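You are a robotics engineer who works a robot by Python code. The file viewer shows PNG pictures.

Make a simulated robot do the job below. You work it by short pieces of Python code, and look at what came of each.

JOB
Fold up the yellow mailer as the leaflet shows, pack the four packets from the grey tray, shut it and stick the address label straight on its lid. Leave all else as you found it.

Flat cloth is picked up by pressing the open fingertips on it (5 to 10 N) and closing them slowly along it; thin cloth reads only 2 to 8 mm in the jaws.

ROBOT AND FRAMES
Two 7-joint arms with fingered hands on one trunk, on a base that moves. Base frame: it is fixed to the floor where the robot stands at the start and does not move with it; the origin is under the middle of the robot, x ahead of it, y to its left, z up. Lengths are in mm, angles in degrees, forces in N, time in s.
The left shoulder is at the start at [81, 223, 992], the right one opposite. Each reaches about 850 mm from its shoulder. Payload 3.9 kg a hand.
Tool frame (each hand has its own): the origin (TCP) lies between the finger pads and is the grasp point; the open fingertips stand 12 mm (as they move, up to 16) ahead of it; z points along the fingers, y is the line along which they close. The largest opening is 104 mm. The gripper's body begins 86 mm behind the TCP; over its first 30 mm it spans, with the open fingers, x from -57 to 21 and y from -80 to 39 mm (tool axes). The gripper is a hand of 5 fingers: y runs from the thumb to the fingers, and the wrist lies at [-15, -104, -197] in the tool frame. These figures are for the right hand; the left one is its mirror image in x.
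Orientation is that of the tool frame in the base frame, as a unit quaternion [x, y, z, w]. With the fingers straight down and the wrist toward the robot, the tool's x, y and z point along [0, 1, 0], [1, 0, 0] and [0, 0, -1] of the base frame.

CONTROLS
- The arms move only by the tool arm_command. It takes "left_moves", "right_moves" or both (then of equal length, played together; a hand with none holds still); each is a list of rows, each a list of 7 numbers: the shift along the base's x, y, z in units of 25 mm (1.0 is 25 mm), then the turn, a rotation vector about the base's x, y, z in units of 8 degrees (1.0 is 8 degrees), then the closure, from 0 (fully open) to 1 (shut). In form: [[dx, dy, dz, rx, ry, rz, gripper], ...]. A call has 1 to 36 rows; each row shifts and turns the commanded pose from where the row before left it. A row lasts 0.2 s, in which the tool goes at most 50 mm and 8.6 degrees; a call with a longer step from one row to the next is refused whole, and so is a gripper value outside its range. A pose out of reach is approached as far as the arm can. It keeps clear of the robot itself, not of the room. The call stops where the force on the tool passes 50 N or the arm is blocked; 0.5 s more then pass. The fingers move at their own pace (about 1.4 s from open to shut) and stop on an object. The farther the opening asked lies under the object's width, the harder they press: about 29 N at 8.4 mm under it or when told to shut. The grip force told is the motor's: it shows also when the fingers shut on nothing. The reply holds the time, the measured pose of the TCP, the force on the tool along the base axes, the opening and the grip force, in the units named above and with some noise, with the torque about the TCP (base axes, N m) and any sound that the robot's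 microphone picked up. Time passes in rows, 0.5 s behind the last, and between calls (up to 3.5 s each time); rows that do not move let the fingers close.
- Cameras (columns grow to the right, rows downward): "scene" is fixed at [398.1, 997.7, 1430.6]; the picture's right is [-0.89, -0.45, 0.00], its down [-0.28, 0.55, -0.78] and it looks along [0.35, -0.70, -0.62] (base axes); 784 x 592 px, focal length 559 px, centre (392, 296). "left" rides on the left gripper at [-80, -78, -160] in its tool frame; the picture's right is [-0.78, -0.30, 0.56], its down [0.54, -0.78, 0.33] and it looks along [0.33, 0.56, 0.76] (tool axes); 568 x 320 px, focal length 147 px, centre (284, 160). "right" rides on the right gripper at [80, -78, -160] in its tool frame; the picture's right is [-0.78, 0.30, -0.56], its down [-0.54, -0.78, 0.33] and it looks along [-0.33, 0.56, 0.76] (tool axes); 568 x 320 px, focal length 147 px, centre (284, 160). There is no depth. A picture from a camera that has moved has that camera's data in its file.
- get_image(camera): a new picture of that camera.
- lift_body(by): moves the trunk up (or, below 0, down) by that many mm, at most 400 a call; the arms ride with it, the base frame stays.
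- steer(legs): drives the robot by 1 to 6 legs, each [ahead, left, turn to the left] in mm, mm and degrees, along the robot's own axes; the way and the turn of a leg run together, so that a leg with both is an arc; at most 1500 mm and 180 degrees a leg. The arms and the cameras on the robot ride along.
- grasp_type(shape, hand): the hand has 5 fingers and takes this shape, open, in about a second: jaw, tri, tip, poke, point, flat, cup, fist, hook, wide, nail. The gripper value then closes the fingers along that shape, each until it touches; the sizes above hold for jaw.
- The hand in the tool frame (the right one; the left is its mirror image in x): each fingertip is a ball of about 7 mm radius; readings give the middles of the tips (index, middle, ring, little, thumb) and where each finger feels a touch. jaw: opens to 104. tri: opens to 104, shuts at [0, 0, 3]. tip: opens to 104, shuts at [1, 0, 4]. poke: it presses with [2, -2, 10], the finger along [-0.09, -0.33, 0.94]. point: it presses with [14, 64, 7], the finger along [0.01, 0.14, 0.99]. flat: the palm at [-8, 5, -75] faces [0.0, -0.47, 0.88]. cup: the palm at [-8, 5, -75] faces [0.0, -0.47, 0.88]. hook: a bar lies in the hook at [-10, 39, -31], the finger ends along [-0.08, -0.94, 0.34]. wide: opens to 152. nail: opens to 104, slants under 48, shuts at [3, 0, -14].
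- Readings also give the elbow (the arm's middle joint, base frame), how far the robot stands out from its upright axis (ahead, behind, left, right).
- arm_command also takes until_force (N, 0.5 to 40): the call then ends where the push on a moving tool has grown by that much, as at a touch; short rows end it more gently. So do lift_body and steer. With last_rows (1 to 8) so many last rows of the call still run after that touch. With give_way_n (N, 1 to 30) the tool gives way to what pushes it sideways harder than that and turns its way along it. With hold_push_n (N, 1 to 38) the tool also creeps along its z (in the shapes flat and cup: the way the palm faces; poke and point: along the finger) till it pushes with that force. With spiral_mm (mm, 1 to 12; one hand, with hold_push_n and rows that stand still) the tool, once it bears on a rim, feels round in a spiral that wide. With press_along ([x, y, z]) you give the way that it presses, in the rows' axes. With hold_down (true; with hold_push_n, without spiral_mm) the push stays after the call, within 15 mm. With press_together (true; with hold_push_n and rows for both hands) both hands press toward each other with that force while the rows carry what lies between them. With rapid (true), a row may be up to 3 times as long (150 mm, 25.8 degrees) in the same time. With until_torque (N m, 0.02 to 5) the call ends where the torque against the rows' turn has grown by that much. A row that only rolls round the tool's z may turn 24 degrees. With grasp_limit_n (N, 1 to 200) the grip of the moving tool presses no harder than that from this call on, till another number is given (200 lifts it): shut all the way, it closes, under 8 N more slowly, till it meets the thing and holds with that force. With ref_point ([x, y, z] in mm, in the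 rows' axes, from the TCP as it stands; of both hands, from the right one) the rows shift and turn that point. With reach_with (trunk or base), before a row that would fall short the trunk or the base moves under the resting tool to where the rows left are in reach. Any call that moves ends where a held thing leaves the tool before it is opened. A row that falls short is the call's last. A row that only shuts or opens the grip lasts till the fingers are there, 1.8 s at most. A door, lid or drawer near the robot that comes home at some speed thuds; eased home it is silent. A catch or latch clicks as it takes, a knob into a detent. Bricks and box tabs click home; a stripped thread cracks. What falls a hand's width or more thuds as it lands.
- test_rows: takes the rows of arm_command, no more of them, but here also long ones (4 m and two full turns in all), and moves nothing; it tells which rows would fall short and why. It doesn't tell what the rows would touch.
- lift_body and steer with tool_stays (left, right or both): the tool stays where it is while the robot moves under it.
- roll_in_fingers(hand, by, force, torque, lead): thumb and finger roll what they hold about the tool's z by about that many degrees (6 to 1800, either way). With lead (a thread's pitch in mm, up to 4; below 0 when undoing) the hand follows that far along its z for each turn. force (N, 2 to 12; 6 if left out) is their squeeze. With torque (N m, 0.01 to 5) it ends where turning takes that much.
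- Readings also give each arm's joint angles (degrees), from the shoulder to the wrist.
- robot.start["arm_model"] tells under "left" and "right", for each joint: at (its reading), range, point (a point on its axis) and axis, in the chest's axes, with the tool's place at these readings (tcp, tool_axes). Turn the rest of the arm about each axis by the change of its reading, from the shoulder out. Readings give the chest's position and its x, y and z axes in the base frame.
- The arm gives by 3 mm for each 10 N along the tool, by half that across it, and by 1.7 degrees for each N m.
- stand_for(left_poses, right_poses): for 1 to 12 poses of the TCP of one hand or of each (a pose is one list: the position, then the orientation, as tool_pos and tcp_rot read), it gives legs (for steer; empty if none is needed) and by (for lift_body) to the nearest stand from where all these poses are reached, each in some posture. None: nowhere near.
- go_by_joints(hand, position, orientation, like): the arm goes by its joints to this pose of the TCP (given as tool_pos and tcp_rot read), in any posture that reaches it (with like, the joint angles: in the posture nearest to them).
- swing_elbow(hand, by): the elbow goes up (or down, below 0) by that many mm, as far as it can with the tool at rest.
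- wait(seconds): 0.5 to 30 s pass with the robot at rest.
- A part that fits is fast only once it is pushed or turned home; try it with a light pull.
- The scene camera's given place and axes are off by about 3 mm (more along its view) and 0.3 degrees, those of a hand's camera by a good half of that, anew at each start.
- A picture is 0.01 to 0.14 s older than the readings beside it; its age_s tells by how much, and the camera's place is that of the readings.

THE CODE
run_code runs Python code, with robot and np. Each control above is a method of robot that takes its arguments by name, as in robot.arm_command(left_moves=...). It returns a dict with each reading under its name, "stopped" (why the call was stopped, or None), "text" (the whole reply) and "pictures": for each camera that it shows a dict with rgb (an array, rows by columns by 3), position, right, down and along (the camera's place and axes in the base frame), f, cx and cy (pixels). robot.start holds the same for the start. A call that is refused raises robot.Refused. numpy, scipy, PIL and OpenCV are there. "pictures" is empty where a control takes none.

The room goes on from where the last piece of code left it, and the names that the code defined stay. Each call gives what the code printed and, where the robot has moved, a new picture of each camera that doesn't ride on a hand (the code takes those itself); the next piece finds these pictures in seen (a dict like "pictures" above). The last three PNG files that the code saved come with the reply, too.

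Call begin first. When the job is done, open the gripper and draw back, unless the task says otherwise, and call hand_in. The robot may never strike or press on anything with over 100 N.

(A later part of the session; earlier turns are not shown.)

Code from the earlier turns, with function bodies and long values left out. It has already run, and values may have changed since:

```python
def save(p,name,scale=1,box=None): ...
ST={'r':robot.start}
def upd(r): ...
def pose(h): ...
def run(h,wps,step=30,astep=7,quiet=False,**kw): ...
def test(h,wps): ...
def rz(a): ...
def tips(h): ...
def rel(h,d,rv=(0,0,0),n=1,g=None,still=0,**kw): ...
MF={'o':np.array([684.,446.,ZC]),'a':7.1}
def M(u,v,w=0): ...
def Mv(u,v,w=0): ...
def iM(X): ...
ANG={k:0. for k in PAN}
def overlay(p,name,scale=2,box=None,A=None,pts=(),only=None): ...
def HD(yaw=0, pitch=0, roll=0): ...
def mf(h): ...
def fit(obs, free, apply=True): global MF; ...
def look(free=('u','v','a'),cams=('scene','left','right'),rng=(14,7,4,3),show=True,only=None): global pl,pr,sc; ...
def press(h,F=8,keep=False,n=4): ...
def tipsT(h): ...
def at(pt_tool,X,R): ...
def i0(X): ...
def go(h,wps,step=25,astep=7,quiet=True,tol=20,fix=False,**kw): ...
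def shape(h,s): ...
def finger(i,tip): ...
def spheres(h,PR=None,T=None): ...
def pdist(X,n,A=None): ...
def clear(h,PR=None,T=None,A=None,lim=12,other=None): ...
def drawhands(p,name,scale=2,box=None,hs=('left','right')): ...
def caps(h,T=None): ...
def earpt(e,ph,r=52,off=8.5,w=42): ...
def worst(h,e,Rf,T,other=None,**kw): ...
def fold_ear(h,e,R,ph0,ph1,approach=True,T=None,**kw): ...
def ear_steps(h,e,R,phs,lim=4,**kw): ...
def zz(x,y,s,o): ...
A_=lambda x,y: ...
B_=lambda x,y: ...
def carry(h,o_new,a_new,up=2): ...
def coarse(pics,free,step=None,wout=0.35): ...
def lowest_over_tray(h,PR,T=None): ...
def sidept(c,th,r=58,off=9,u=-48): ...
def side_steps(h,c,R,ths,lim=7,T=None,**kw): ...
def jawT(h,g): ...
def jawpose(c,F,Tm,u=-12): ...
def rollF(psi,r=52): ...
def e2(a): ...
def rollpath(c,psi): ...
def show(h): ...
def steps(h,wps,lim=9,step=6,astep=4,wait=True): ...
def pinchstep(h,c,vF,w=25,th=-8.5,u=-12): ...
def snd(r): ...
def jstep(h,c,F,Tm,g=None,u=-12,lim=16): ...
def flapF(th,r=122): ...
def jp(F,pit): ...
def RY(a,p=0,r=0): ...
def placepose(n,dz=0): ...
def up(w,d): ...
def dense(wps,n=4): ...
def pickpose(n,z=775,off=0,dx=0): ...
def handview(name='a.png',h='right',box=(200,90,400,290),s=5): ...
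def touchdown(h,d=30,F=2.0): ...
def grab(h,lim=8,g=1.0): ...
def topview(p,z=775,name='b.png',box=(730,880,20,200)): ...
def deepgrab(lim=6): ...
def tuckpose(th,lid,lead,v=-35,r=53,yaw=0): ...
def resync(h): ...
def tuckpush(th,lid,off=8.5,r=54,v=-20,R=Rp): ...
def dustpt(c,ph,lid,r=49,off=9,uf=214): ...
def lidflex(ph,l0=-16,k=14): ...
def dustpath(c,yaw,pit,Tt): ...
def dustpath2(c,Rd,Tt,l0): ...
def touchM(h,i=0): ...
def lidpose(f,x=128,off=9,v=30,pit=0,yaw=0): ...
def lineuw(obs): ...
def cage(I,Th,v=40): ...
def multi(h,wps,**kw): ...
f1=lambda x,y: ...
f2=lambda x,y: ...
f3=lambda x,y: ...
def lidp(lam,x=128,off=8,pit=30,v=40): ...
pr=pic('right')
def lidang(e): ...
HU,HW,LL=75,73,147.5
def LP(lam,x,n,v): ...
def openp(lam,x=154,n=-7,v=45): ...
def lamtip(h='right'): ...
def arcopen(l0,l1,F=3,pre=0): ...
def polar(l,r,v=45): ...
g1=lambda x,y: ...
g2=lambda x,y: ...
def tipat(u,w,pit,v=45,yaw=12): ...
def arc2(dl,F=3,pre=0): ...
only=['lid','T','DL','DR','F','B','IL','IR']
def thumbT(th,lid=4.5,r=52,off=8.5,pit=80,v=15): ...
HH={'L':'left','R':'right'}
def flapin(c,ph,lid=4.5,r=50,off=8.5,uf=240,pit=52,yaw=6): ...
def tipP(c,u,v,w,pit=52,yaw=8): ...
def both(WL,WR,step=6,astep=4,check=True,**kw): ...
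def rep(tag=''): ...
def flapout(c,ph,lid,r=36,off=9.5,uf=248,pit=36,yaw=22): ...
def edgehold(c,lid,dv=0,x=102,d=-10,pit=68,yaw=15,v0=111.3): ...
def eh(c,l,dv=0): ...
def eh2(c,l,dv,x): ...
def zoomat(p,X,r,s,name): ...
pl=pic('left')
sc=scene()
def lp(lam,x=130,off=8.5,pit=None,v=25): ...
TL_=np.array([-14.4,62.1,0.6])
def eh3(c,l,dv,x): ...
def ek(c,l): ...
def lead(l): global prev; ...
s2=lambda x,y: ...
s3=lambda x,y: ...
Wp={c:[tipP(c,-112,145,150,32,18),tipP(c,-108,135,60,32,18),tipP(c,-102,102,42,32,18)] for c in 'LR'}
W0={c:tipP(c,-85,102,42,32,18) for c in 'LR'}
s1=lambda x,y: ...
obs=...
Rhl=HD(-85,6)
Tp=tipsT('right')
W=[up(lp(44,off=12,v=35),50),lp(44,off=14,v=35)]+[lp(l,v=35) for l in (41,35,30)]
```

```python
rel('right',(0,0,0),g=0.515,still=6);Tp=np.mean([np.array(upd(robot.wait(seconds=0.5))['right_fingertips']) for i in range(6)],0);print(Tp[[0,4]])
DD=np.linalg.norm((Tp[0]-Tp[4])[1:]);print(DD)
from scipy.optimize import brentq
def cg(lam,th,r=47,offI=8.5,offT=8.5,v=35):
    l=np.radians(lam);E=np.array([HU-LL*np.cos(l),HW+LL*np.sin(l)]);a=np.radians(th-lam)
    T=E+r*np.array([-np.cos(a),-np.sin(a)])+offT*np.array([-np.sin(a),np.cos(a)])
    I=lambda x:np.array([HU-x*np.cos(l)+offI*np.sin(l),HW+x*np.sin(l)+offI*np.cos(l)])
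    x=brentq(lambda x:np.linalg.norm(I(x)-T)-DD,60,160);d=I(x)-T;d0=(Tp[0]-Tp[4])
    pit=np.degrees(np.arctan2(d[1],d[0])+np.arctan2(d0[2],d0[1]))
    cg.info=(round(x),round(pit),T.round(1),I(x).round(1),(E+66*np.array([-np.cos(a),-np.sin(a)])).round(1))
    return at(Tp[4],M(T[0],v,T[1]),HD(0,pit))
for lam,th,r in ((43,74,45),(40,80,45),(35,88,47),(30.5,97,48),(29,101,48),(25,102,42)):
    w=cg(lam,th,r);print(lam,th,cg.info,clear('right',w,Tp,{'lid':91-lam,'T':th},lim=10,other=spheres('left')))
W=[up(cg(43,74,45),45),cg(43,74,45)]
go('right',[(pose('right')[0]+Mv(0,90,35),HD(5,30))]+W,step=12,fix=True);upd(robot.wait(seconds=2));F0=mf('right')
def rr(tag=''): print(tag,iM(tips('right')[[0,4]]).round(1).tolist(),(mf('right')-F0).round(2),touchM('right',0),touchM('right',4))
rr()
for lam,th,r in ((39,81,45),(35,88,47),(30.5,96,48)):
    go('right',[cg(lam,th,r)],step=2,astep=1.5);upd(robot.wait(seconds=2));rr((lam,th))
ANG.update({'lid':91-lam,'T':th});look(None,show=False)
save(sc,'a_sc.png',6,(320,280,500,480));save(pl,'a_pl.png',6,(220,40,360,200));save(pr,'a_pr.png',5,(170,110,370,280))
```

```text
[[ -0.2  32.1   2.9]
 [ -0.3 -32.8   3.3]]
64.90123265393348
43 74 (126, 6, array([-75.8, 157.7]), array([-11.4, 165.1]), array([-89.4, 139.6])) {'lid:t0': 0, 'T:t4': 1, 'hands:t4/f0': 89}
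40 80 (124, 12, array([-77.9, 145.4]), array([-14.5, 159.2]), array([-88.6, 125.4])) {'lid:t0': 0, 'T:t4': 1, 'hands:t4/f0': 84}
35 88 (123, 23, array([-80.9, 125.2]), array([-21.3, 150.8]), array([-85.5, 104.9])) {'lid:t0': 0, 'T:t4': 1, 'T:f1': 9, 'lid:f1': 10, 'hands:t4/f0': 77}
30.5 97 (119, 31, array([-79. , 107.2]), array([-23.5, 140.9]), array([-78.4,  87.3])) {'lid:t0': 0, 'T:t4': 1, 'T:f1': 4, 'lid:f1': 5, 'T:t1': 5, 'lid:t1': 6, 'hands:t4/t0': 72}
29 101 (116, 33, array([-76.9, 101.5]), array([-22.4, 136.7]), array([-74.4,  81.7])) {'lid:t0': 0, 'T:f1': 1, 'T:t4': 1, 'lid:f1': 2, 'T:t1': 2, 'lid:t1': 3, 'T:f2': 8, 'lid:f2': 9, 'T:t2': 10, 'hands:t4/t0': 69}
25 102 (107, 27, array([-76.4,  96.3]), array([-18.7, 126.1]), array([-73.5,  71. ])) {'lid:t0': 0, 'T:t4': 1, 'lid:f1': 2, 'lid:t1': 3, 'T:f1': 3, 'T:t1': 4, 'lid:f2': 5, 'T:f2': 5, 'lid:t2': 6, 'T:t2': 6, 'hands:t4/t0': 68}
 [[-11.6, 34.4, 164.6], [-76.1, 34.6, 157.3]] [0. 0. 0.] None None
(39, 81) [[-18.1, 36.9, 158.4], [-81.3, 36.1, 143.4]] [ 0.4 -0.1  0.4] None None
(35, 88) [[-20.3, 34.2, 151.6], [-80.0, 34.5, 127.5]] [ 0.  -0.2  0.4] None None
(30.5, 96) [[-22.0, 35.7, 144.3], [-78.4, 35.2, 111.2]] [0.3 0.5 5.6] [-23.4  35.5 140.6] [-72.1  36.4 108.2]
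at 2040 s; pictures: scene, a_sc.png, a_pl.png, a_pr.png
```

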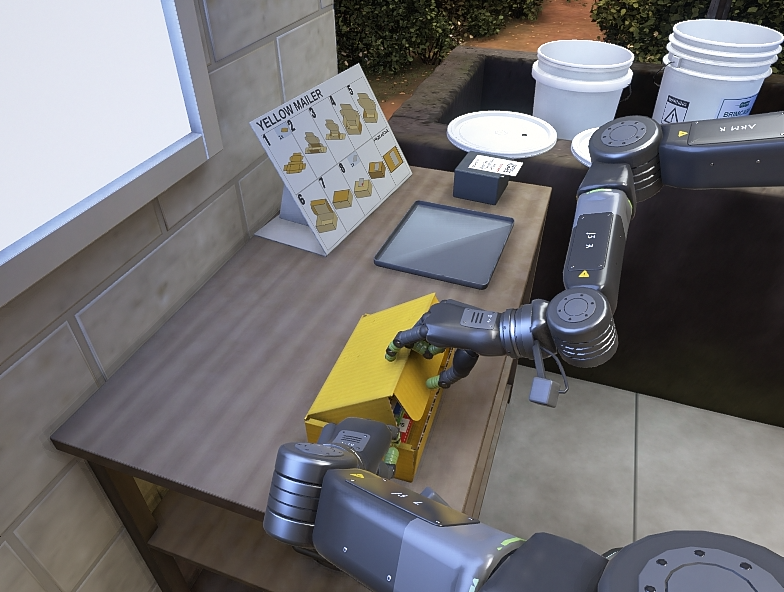

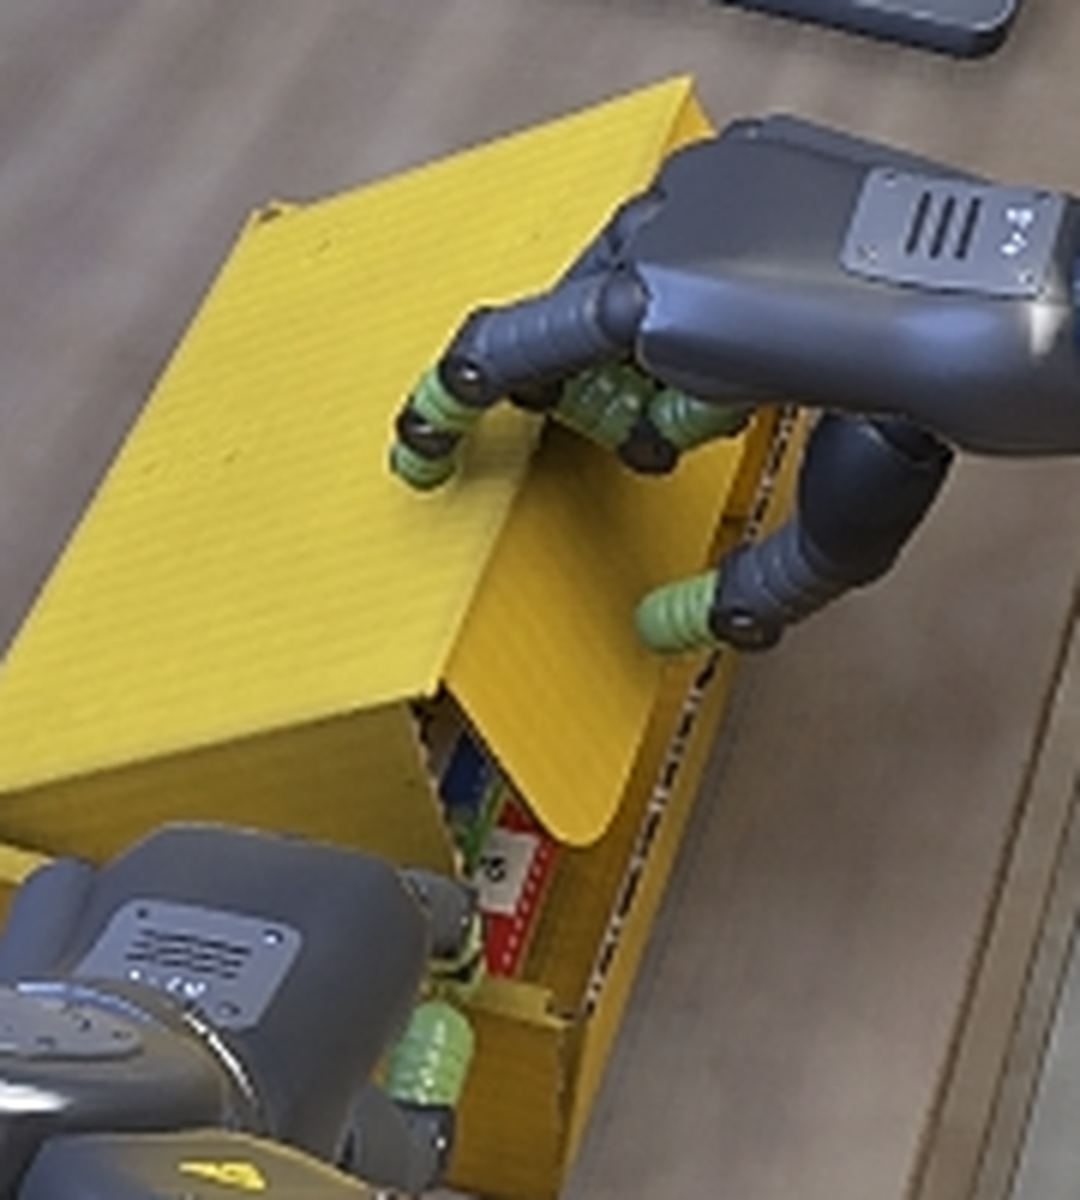

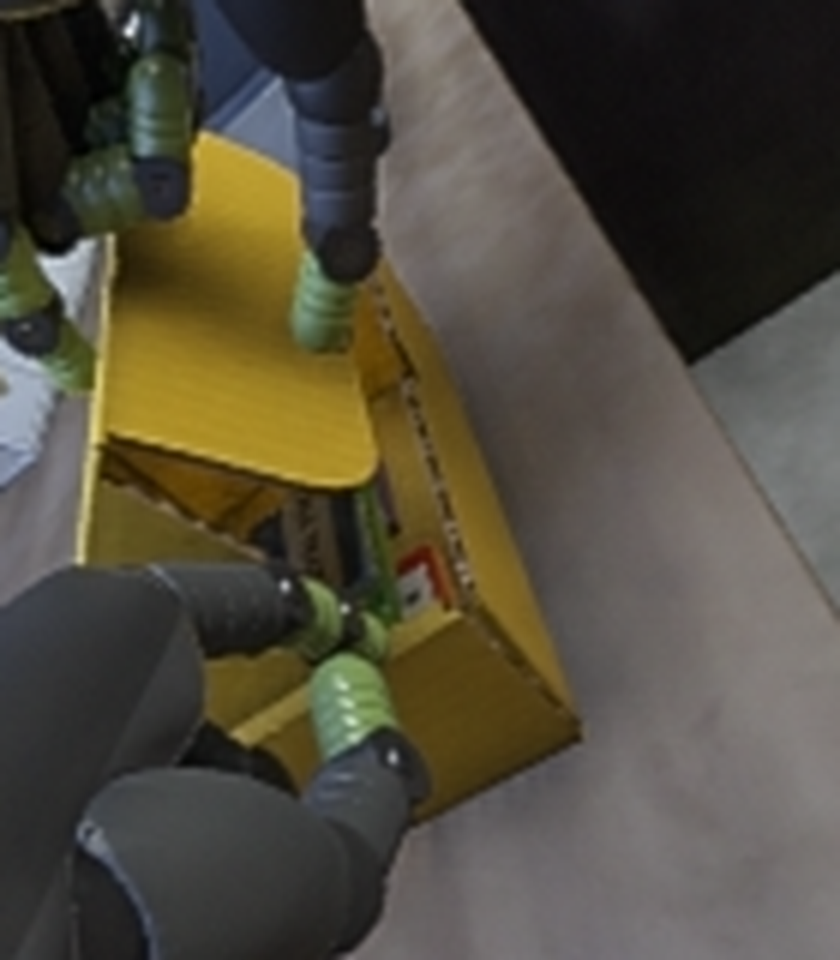

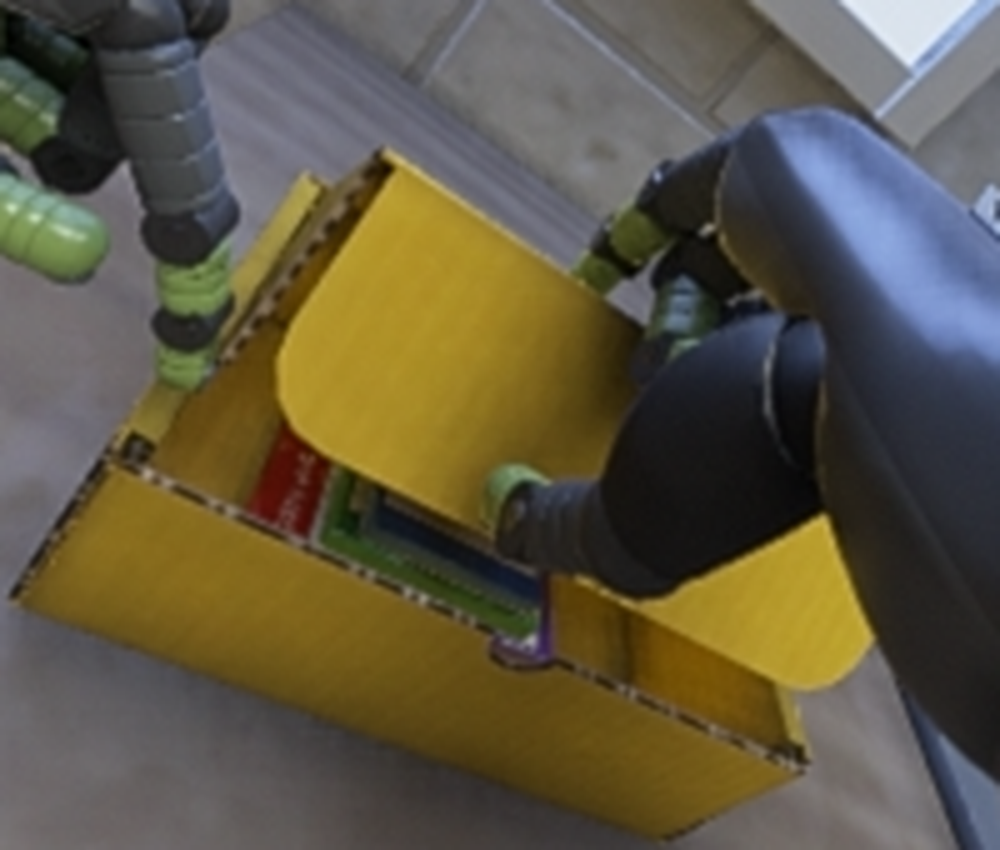

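```python
run('right',[cg(37,85,46)],step=2,astep=1.5,quiet=True);upd(robot.wait(seconds=1));rr()
r=rel('left',Mv(0,1.5,8),n=4);print(r['stopped']);r=rel('left',Mv(0,12,15),n=3);print(r['stopped'])
Rhl=HD(-85,18)
W=[at(TL_,M(-40,135,105),Rhl),at(TL_,M(15,130,100),Rhl),at(TL_,M(15,117.5,86),Rhl)]
for w in W: print(clear('left',w,tipsT('left'),{'lid':54,'DL':87},lim=12,other=spheres('right')))
go('left',W,step=10,fix=True);show('left')
press('left',12,keep=True,n=8)
upd(robot.wait(seconds=2));rr();show('left')
look(None,show=False);ANG.update({'lid':54,'T':85})
overlay(sc,'a_sc.png',5,(280,250,500,490),only=only+['SL']);overlay(pl,'a_pl.png',5,(220,40,400,220),only=only+['SL']);overlay(pr,'a_pr.png',5,(170,110,370,280),only=only)
```

```text
[[-17.0, 35.6, 147.2], [-78.9, 34.5, 125.1]] [ 0.  -0.2  0.8] [-19.8  35.3 141.5] None
None
None
{'hands:t0/t4': 93}
{'hands:t0/t0': 95}
{'DL:t0': 2, 'PL:t0': 5, 'SL:t0': 6, 'IL:t0': 8, 'DL:f0': 11, 'hands:f0/t0': 89}
Traceback (most recent call last):
  File "code215", line 6, in <module>
    go('left',W,step=10,fix=True);show('left')
    ~~^^^^^^^^^^^^^^^^^^^^^^^^^^^
  File "code42", line 4, in go
    if not t.startswith('every row'): raise Abort(t)
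                                      ^^^^^^^^^^^^^^
Abort: left hand would fall short: row 2, 3 (row 2: the arm is stretched; short by 9.0 mm and 0.0 degrees; the last pose is in reach with the trunk moved by -150.0 mm; with reach_with the robot looks for a place from which the rows are in reach)
left fingertips at the last pose, as now bent (base frame): [[662.0, 616.0, 848.0], [664.0, 704.0, 882.0], [678.0, 709.0, 886.0], [689.0, 715.0, 890.0], [648.0, 652.0, 864.0]]
at 2047 s; pictures: scene
```

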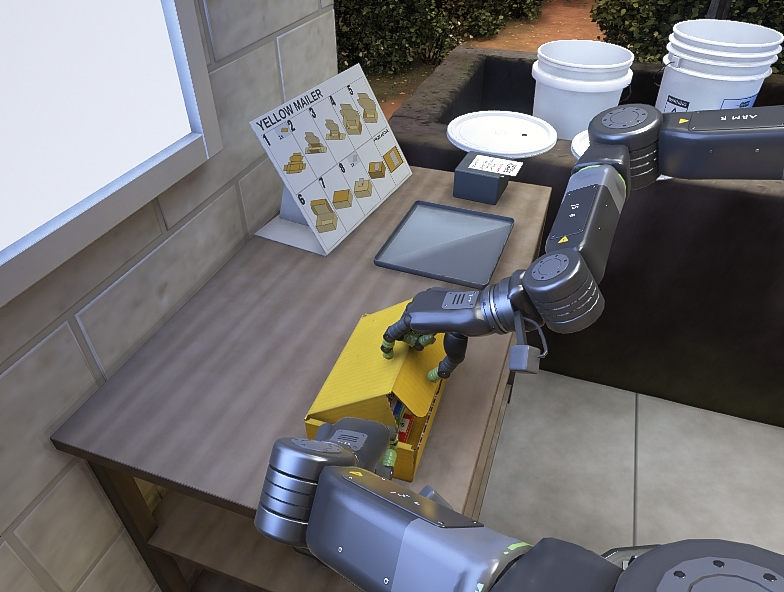

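```python
for yaw in (-60,-50,-40):
    Rhl=HD(yaw,20,-6)
    W=[at(TL_,M(-40,138,108),HD(-70,12)),at(TL_,M(10,132,100),Rhl),at(TL_,M(10,117.5,86),Rhl)]
    t=test('left',W);print(yaw,t[:120],[clear('left',w,tipsT('left'),{'lid':54,'DL':87},lim=12,other=spheres('right')) for w in W], iM(W[2][0]+W[2][1].apply(tipsT('left')[4])))
    if t.startswith('every') and yaw>-55: break
go('left',W,step=10,fix=True);show('left')
press('left',12,keep=True,n=8)
upd(robot.wait(seconds=2));rr();show('left')
look(None,show=False);ANG.update({'lid':54,'T':85})
overlay(sc,'a_sc.png',5,(280,250,500,490),only=only+['SL']);overlay(pl,'a_pl.png',4,(220,20,460,240),only=only+['SL']);overlay(pr,'a_pr.png',5,(170,110,370,280),only=only)
```

```text
-60 every row is in reach
left fingertips at the last pose, as now bent (base frame): [[657.0, 616.0, 848.0], [626.0, 700.0, [{'hands:t0/t4': 95}, {'hands:t0/t0': 96}, {'DL:t0': 2, 'PL:t0': 5, 'SL:t0': 6, 'IL:t0': 8, 'hands:f0/t0': 89}] [-10.3 150.8 101.6]
-50 every row is in reach
left fingertips at the last pose, as now bent (base frame): [[657.0, 616.0, 848.0], [612.0, 693.0, [{'hands:t0/t4': 95}, {'hands:t0/t0': 96}, {'DL:t0': 2, 'PL:t0': 5, 'SL:t0': 6, 'IL:t0': 8, 'DL:f0': 12, 'hands:f0/t0': 88}] [-15.8 146.7 101.6]
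idx [ 10. 119.  85.] ring [-10. 213. 115.] th [-16. 147. 100.] F [0.5 0.5 0. ] touch [] [] 
left tip [ 16.1 116.8  73.2] tcp [-13.1 172.3  47. ] F [-0.8  2.9  7.8] touch [[-15.6, 71.0, 3.0], None, None, None, None] stop  {}
 [[-18.2, 35.6, 145.9], [-79.0, 35.0, 124.7]] [0.2 0.1 0.4] [-21.3  34.6 141.4] None
idx [ 14. 118.  74.] ring [ -8. 214. 100.] th [-12. 147.  87.] F [ 0.5  1.  12.6] touch [0] []
at 2055 s; pictures: scene, a_sc.png, a_pl.png, a_pr.png
```

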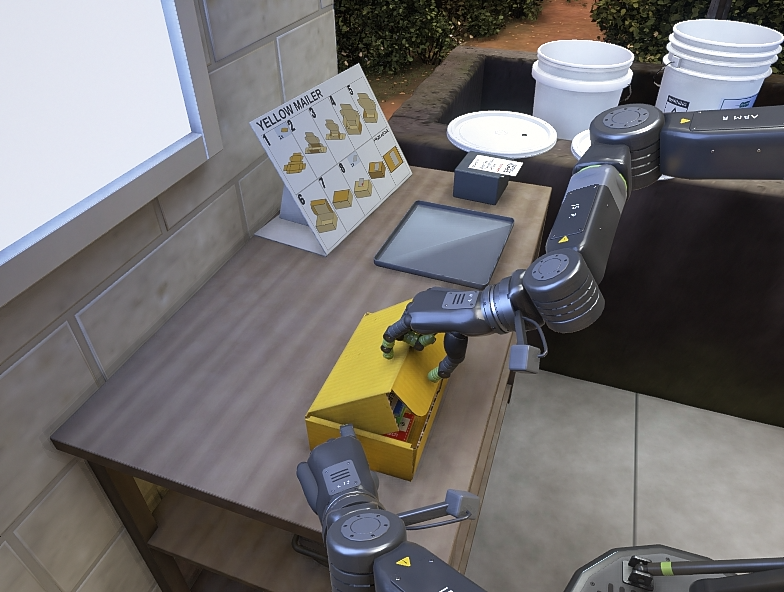

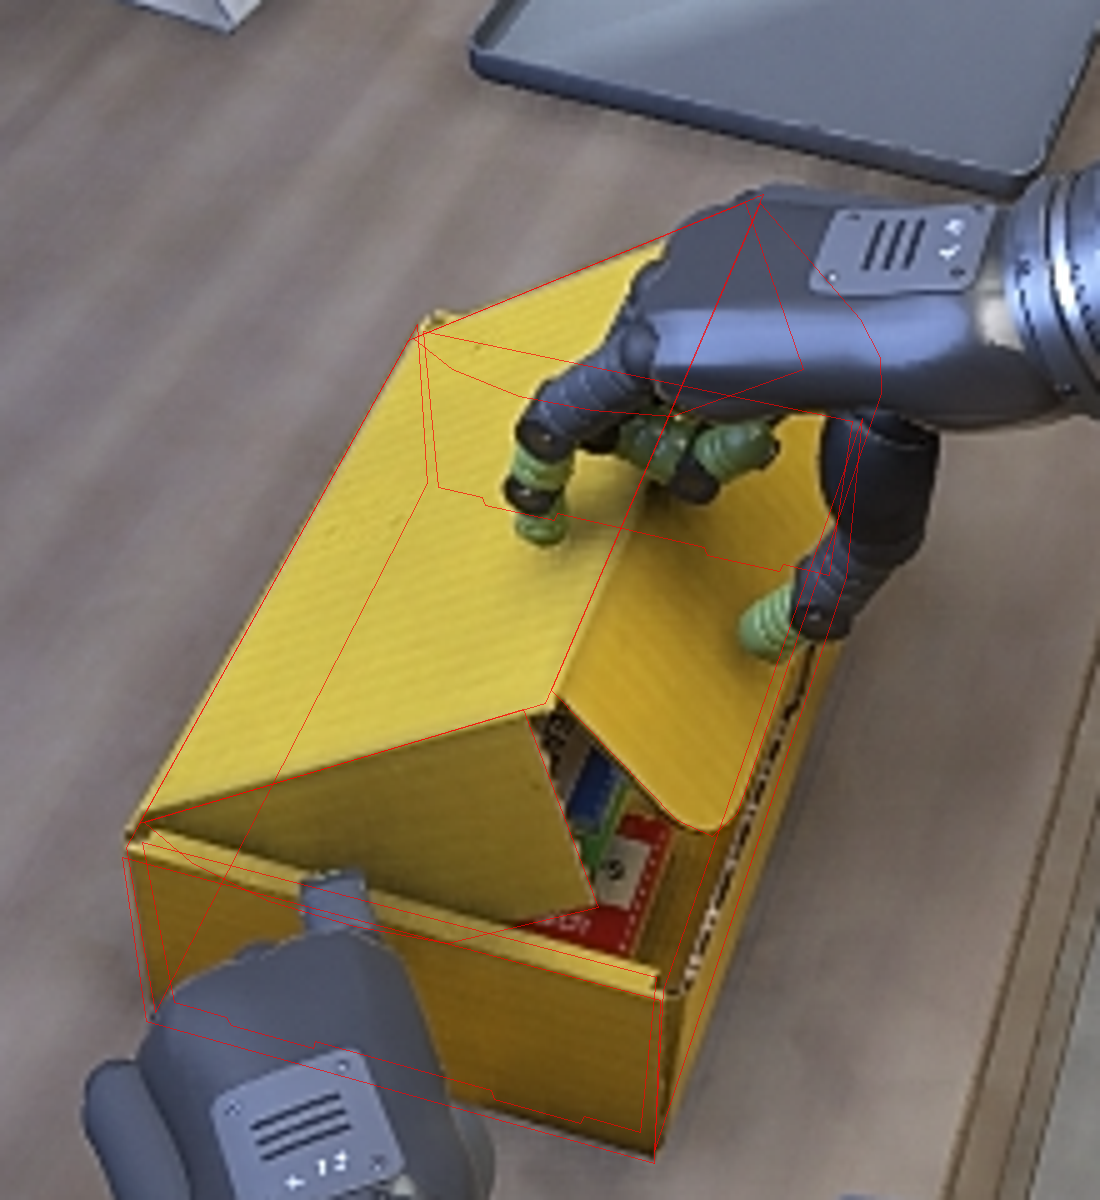

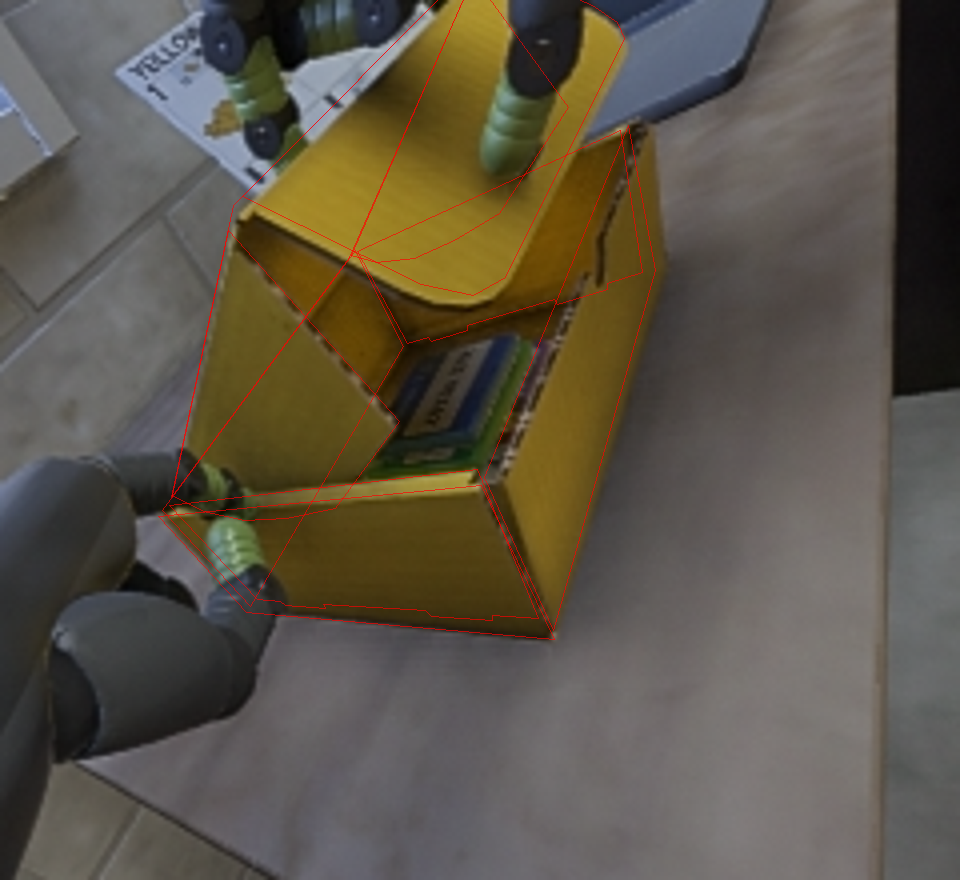

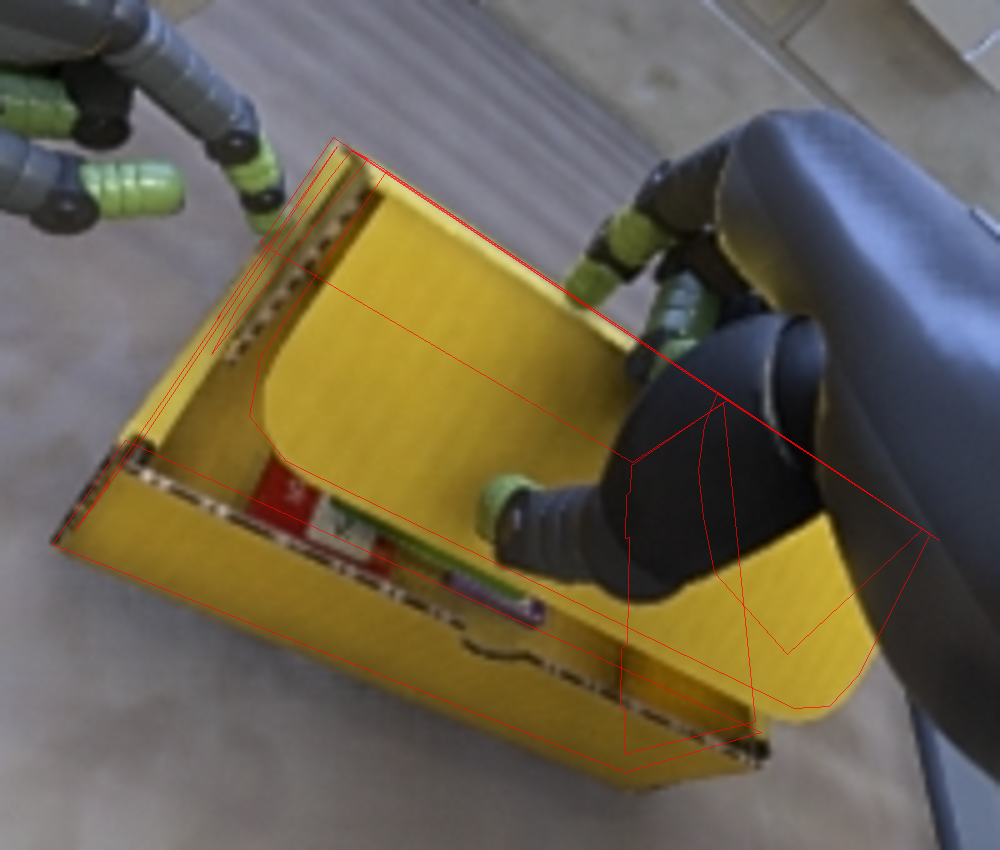

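```python
for lam,th,r in ((33,91,47),(29.5,96,47)):
    go('right',[cg(lam,th,r)],step=2,astep=1.5);upd(robot.wait(seconds=2));rr((lam,th));print(cg.info)
def look3():
    look(None,show=False)
    save(sc,'a_sc.png',8,(360,340,470,480));save(pl,'a_pl.png',7,(290,20,410,180));save(pr,'a_pr.png',6,(170,130,350,280))
h1=lambda x,y:(sc,360+x/8,340+y/8);h2=lambda x,y:(pl,290+x/7,20+y/7);h3=lambda x,y:(pr,170+x/6,130+y/6)
look3()
```

```text
(33, 91) [[-19.9, 34.9, 145.5], [-79.7, 35.0, 119.2]] [ 0.3 -0.   0.7] [-24.2  35.6 140.7] None
(122, 26, array([-80.8, 118. ]), array([-22.5, 146.4]), array([-83.7,  97.4]))
(29.5, 96) [[-23.9, 37.1, 136.5], [-81.4, 37.1, 105.3]] [-0.1 -0.1  0.9] [-27.4  37.2 131.6] [-76.3  37.3 101.4]
(118, 30, array([-79.9, 105.9]), array([-23.9, 138.7]), array([-79.7,  85.1]))
at 2062 s; pictures: scene, a_sc.png, a_pl.png, a_pr.png
```

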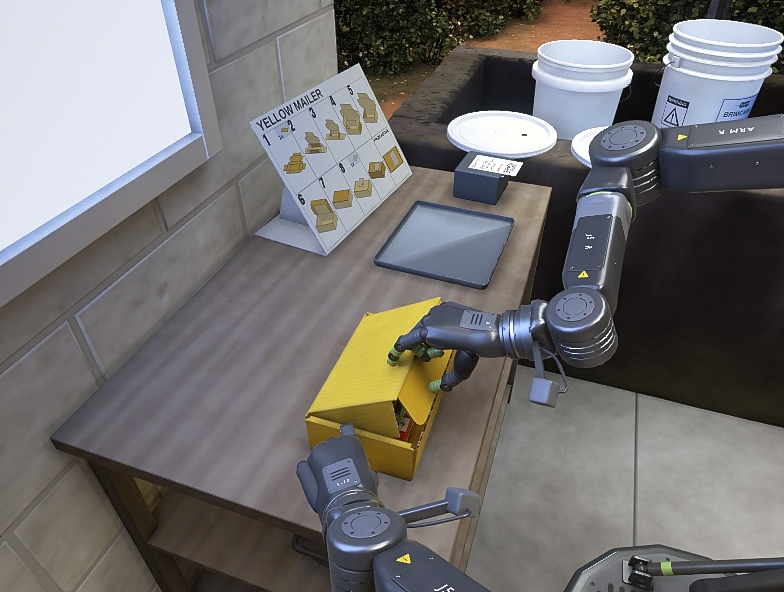

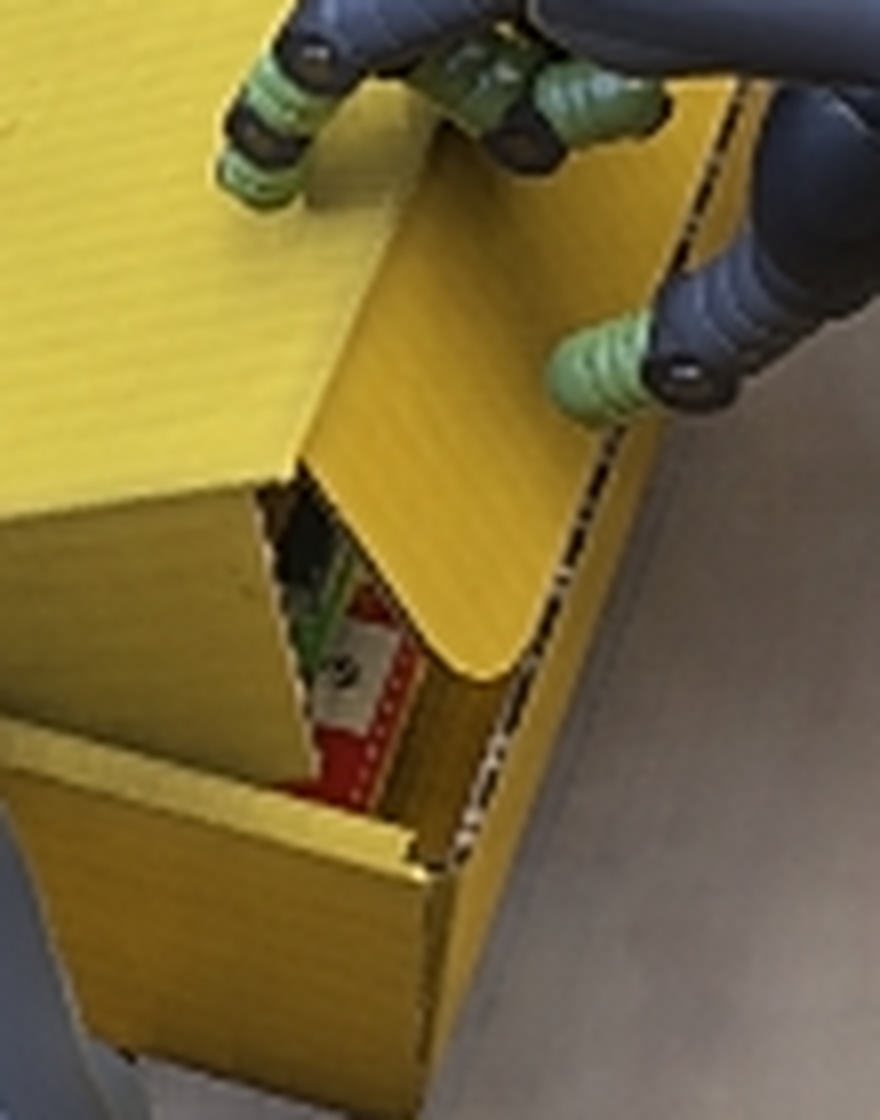

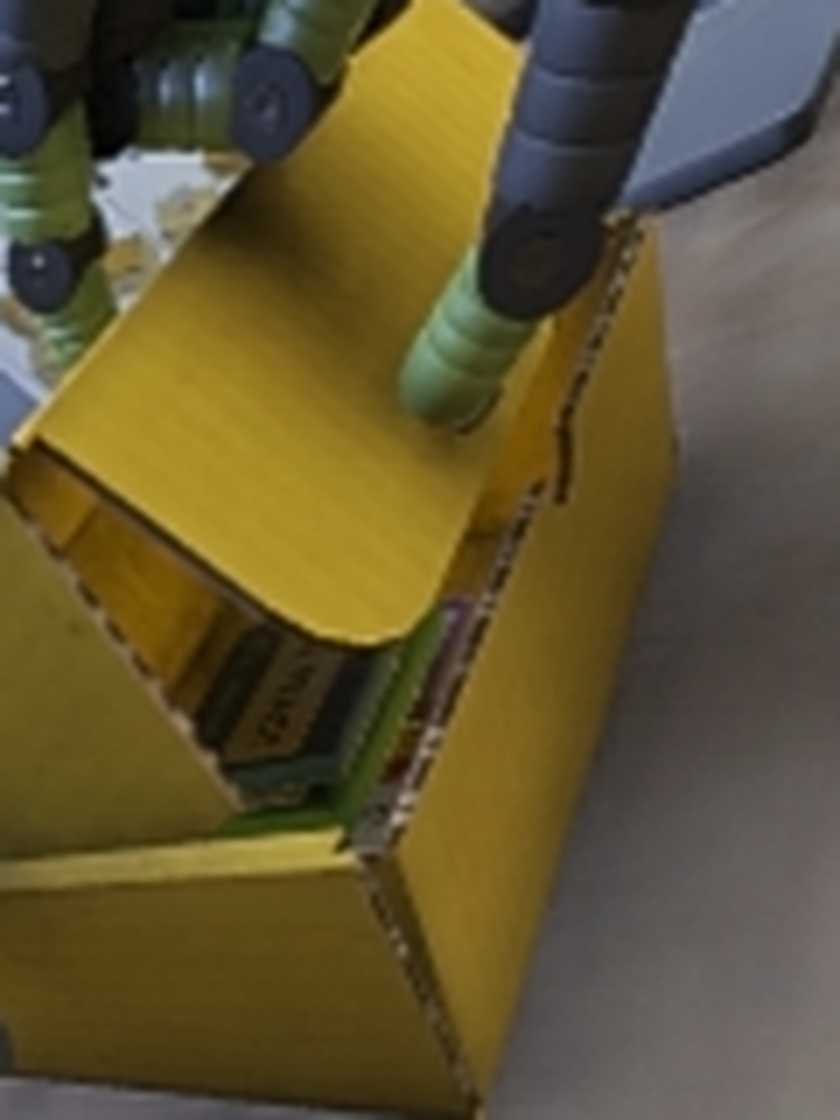

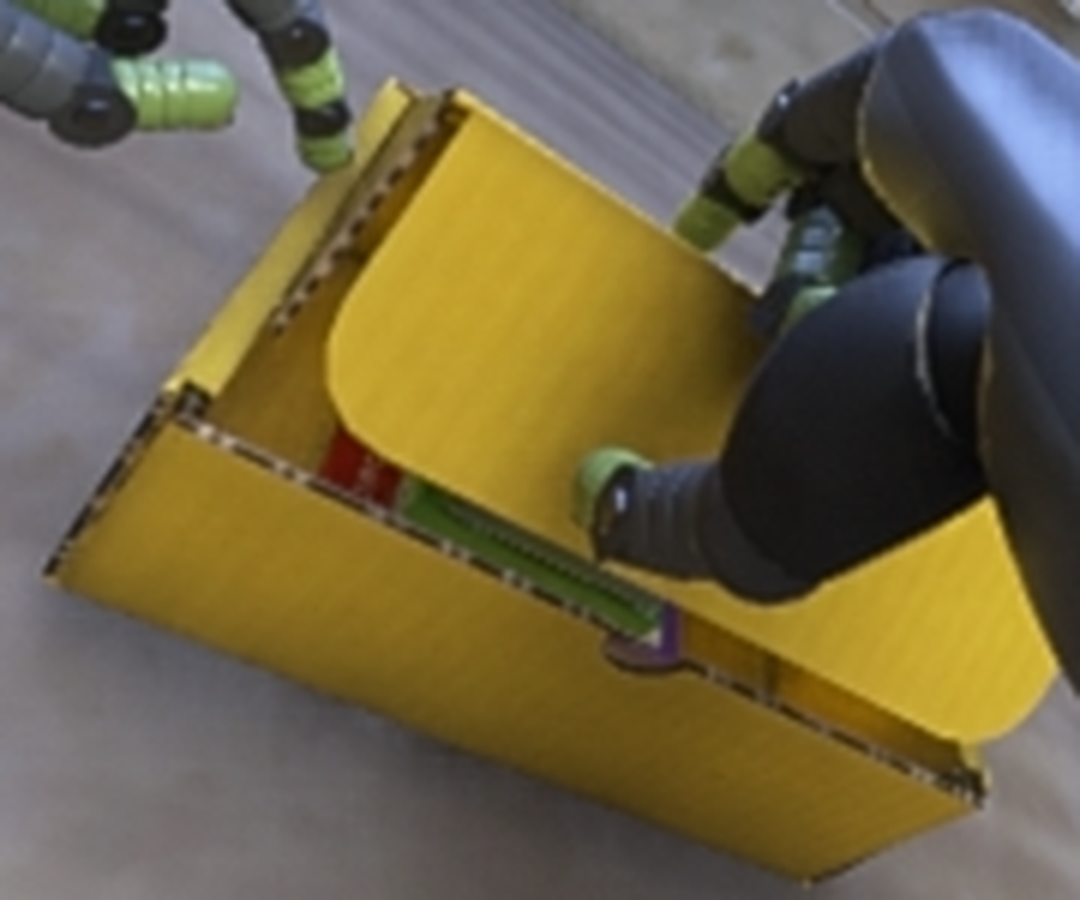

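```python
print('tip',lineuw([h1(562,548),h2(470,517),h3(480,507)]))
print('wall',lineuw([h1(540,635),h2(478,630),h3(420,537)]))
print('edge',lineuw([h1(330,385),h2(100,352),h3(560,157)]))
```

```text
tip (array([-82.6,  88.1]), array([ 0.1, -0.4,  0.3]))
wall (array([-80.8,  70.8]), array([ 0.1, -0.4,  0.3]))
edge (array([-49.3, 144.8]), array([-0.3, -1.3,  1.5]))
at 2062 s; pictures: none, as the robot has not moved
```

```python
go('right',[cg(25.5,99,45)],step=2,astep=1.5);upd(robot.wait(seconds=2));rr();print(cg.info)
look3()
```

```text
[[-22.7, 34.1, 130.3], [-78.4, 32.5, 96.4]] [-1.3  1.   1. ] [-25.7  33.9 124.6] [-72.5  33.6  94.3]
(113, 31, array([-79.1,  95.8]), array([-23.6, 129.4]), array([-76.9,  73.2]))
at 2066 s; pictures: scene, a_sc.png, a_pl.png, a_pr.png
```

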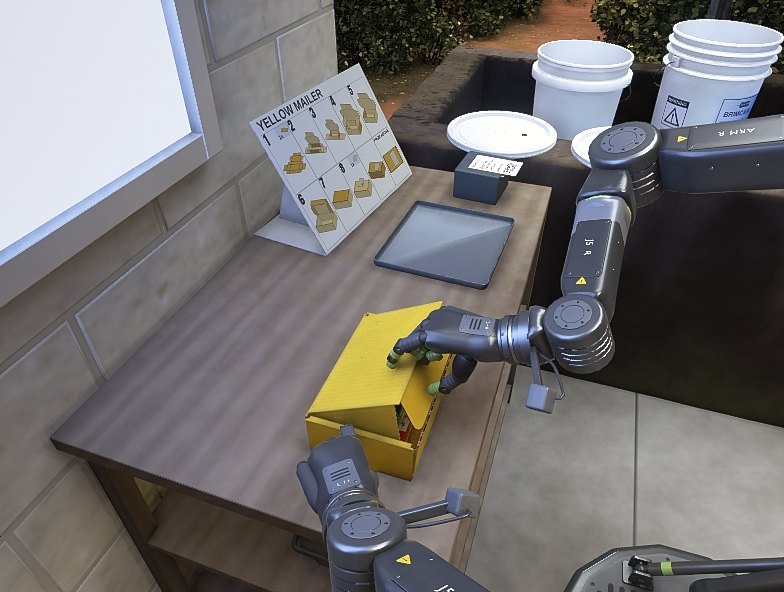

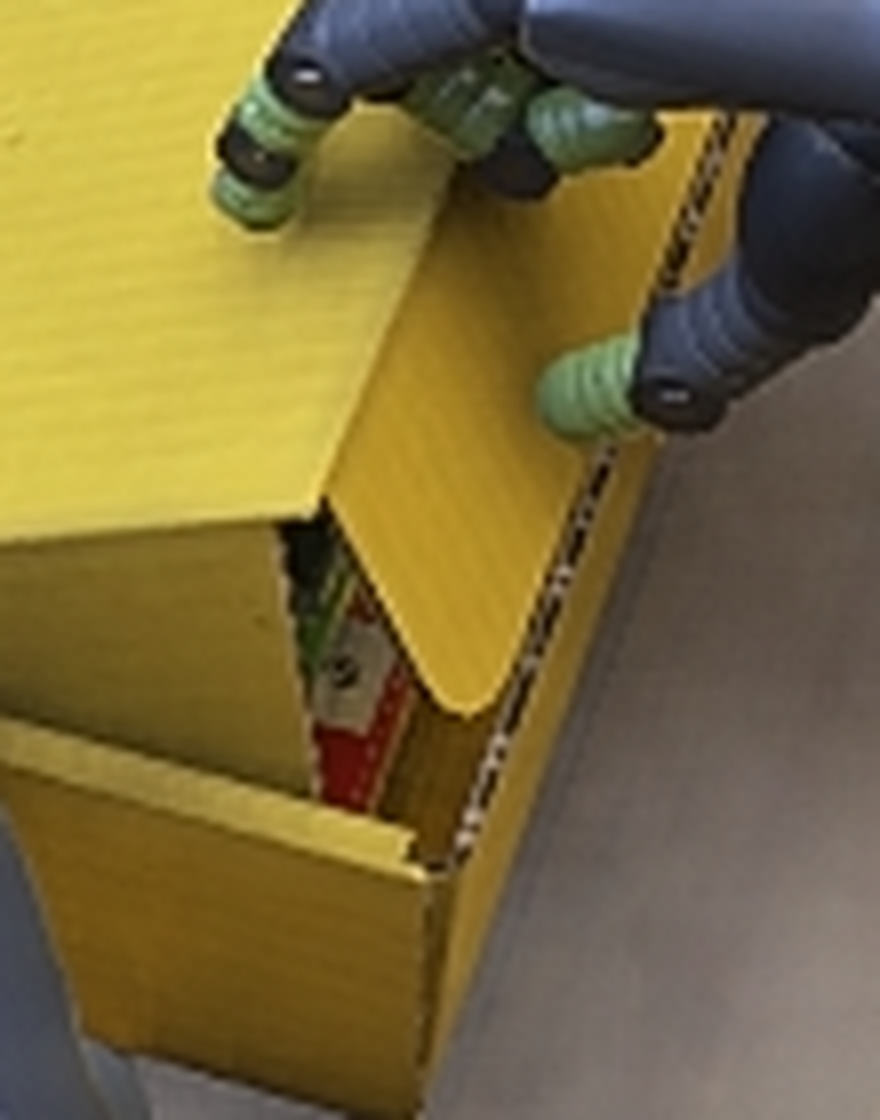

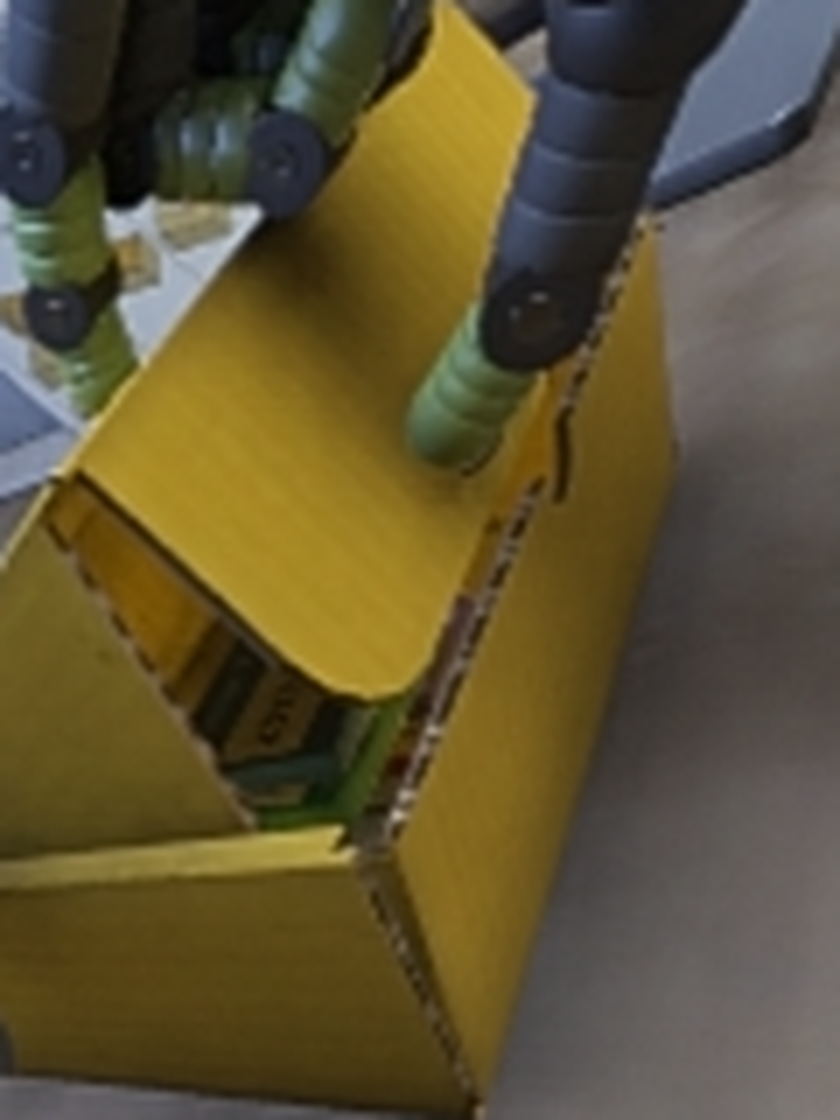

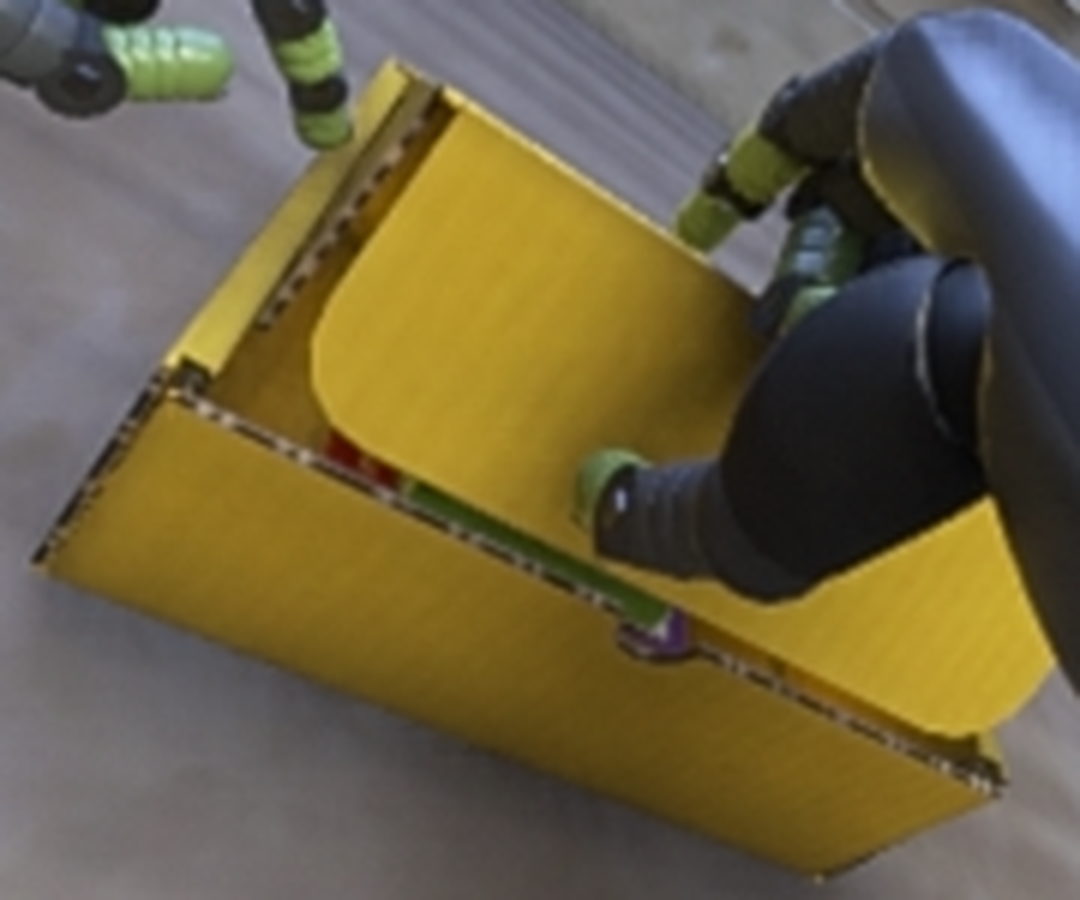

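```python
tp=lineuw([h1(547,567),h2(470,582),h3(480,509)]);wl=lineuw([h1(540,635),h2(478,630),h3(420,514)]);print(tp,wl)
gap=tp[0][0]-(wl[0][0]+1.5);print('gap',gap)
t0=iM(tips('right')[4]);print(t0)
if gap>-0.3:
    for lam,th,r in ((23,99,42),(21,98.5,38)):
        w=cg(lam,th,r);print(cg.info)
        go('right',[w],step=1.5,astep=1);upd(robot.wait(seconds=1.5));rr((lam,th))
        if (mf('right')-F0)[2]>3: break
    look3()
```

```text
(array([-79.9,  78.5]), array([ 0.4, -1.6,  1.2])) (array([-81.4,  72.4]), array([ 0.3, -1.2,  0.9]))
gap 0.0
[-78.4  32.5  96.4]
(110, 29, array([-79.2,  91.9]), array([-22.6, 123.6]), array([-76.7,  66.6]))
(23, 99) [[-21.9, 34.9, 123.9], [-78.9, 34.4, 92.1]] [-0.7 -0.9  1.4] [-23.2  34.1 118. ] [-73.2  34.6  89.5]
(106, 25, array([-79.2,  90.6]), array([-20.8, 118.9]), array([-77. ,  61.4]))
(21, 98.5) [[-21.3, 35.2, 120.3], [-80.6, 35.6, 92.0]] [-1.  -0.2  7.4] [-21.7  34.7 115.9] [-73.5  35.   90. ]
at 2071 s; pictures: scene, a_sc.png, a_pl.png, a_pr.png
```

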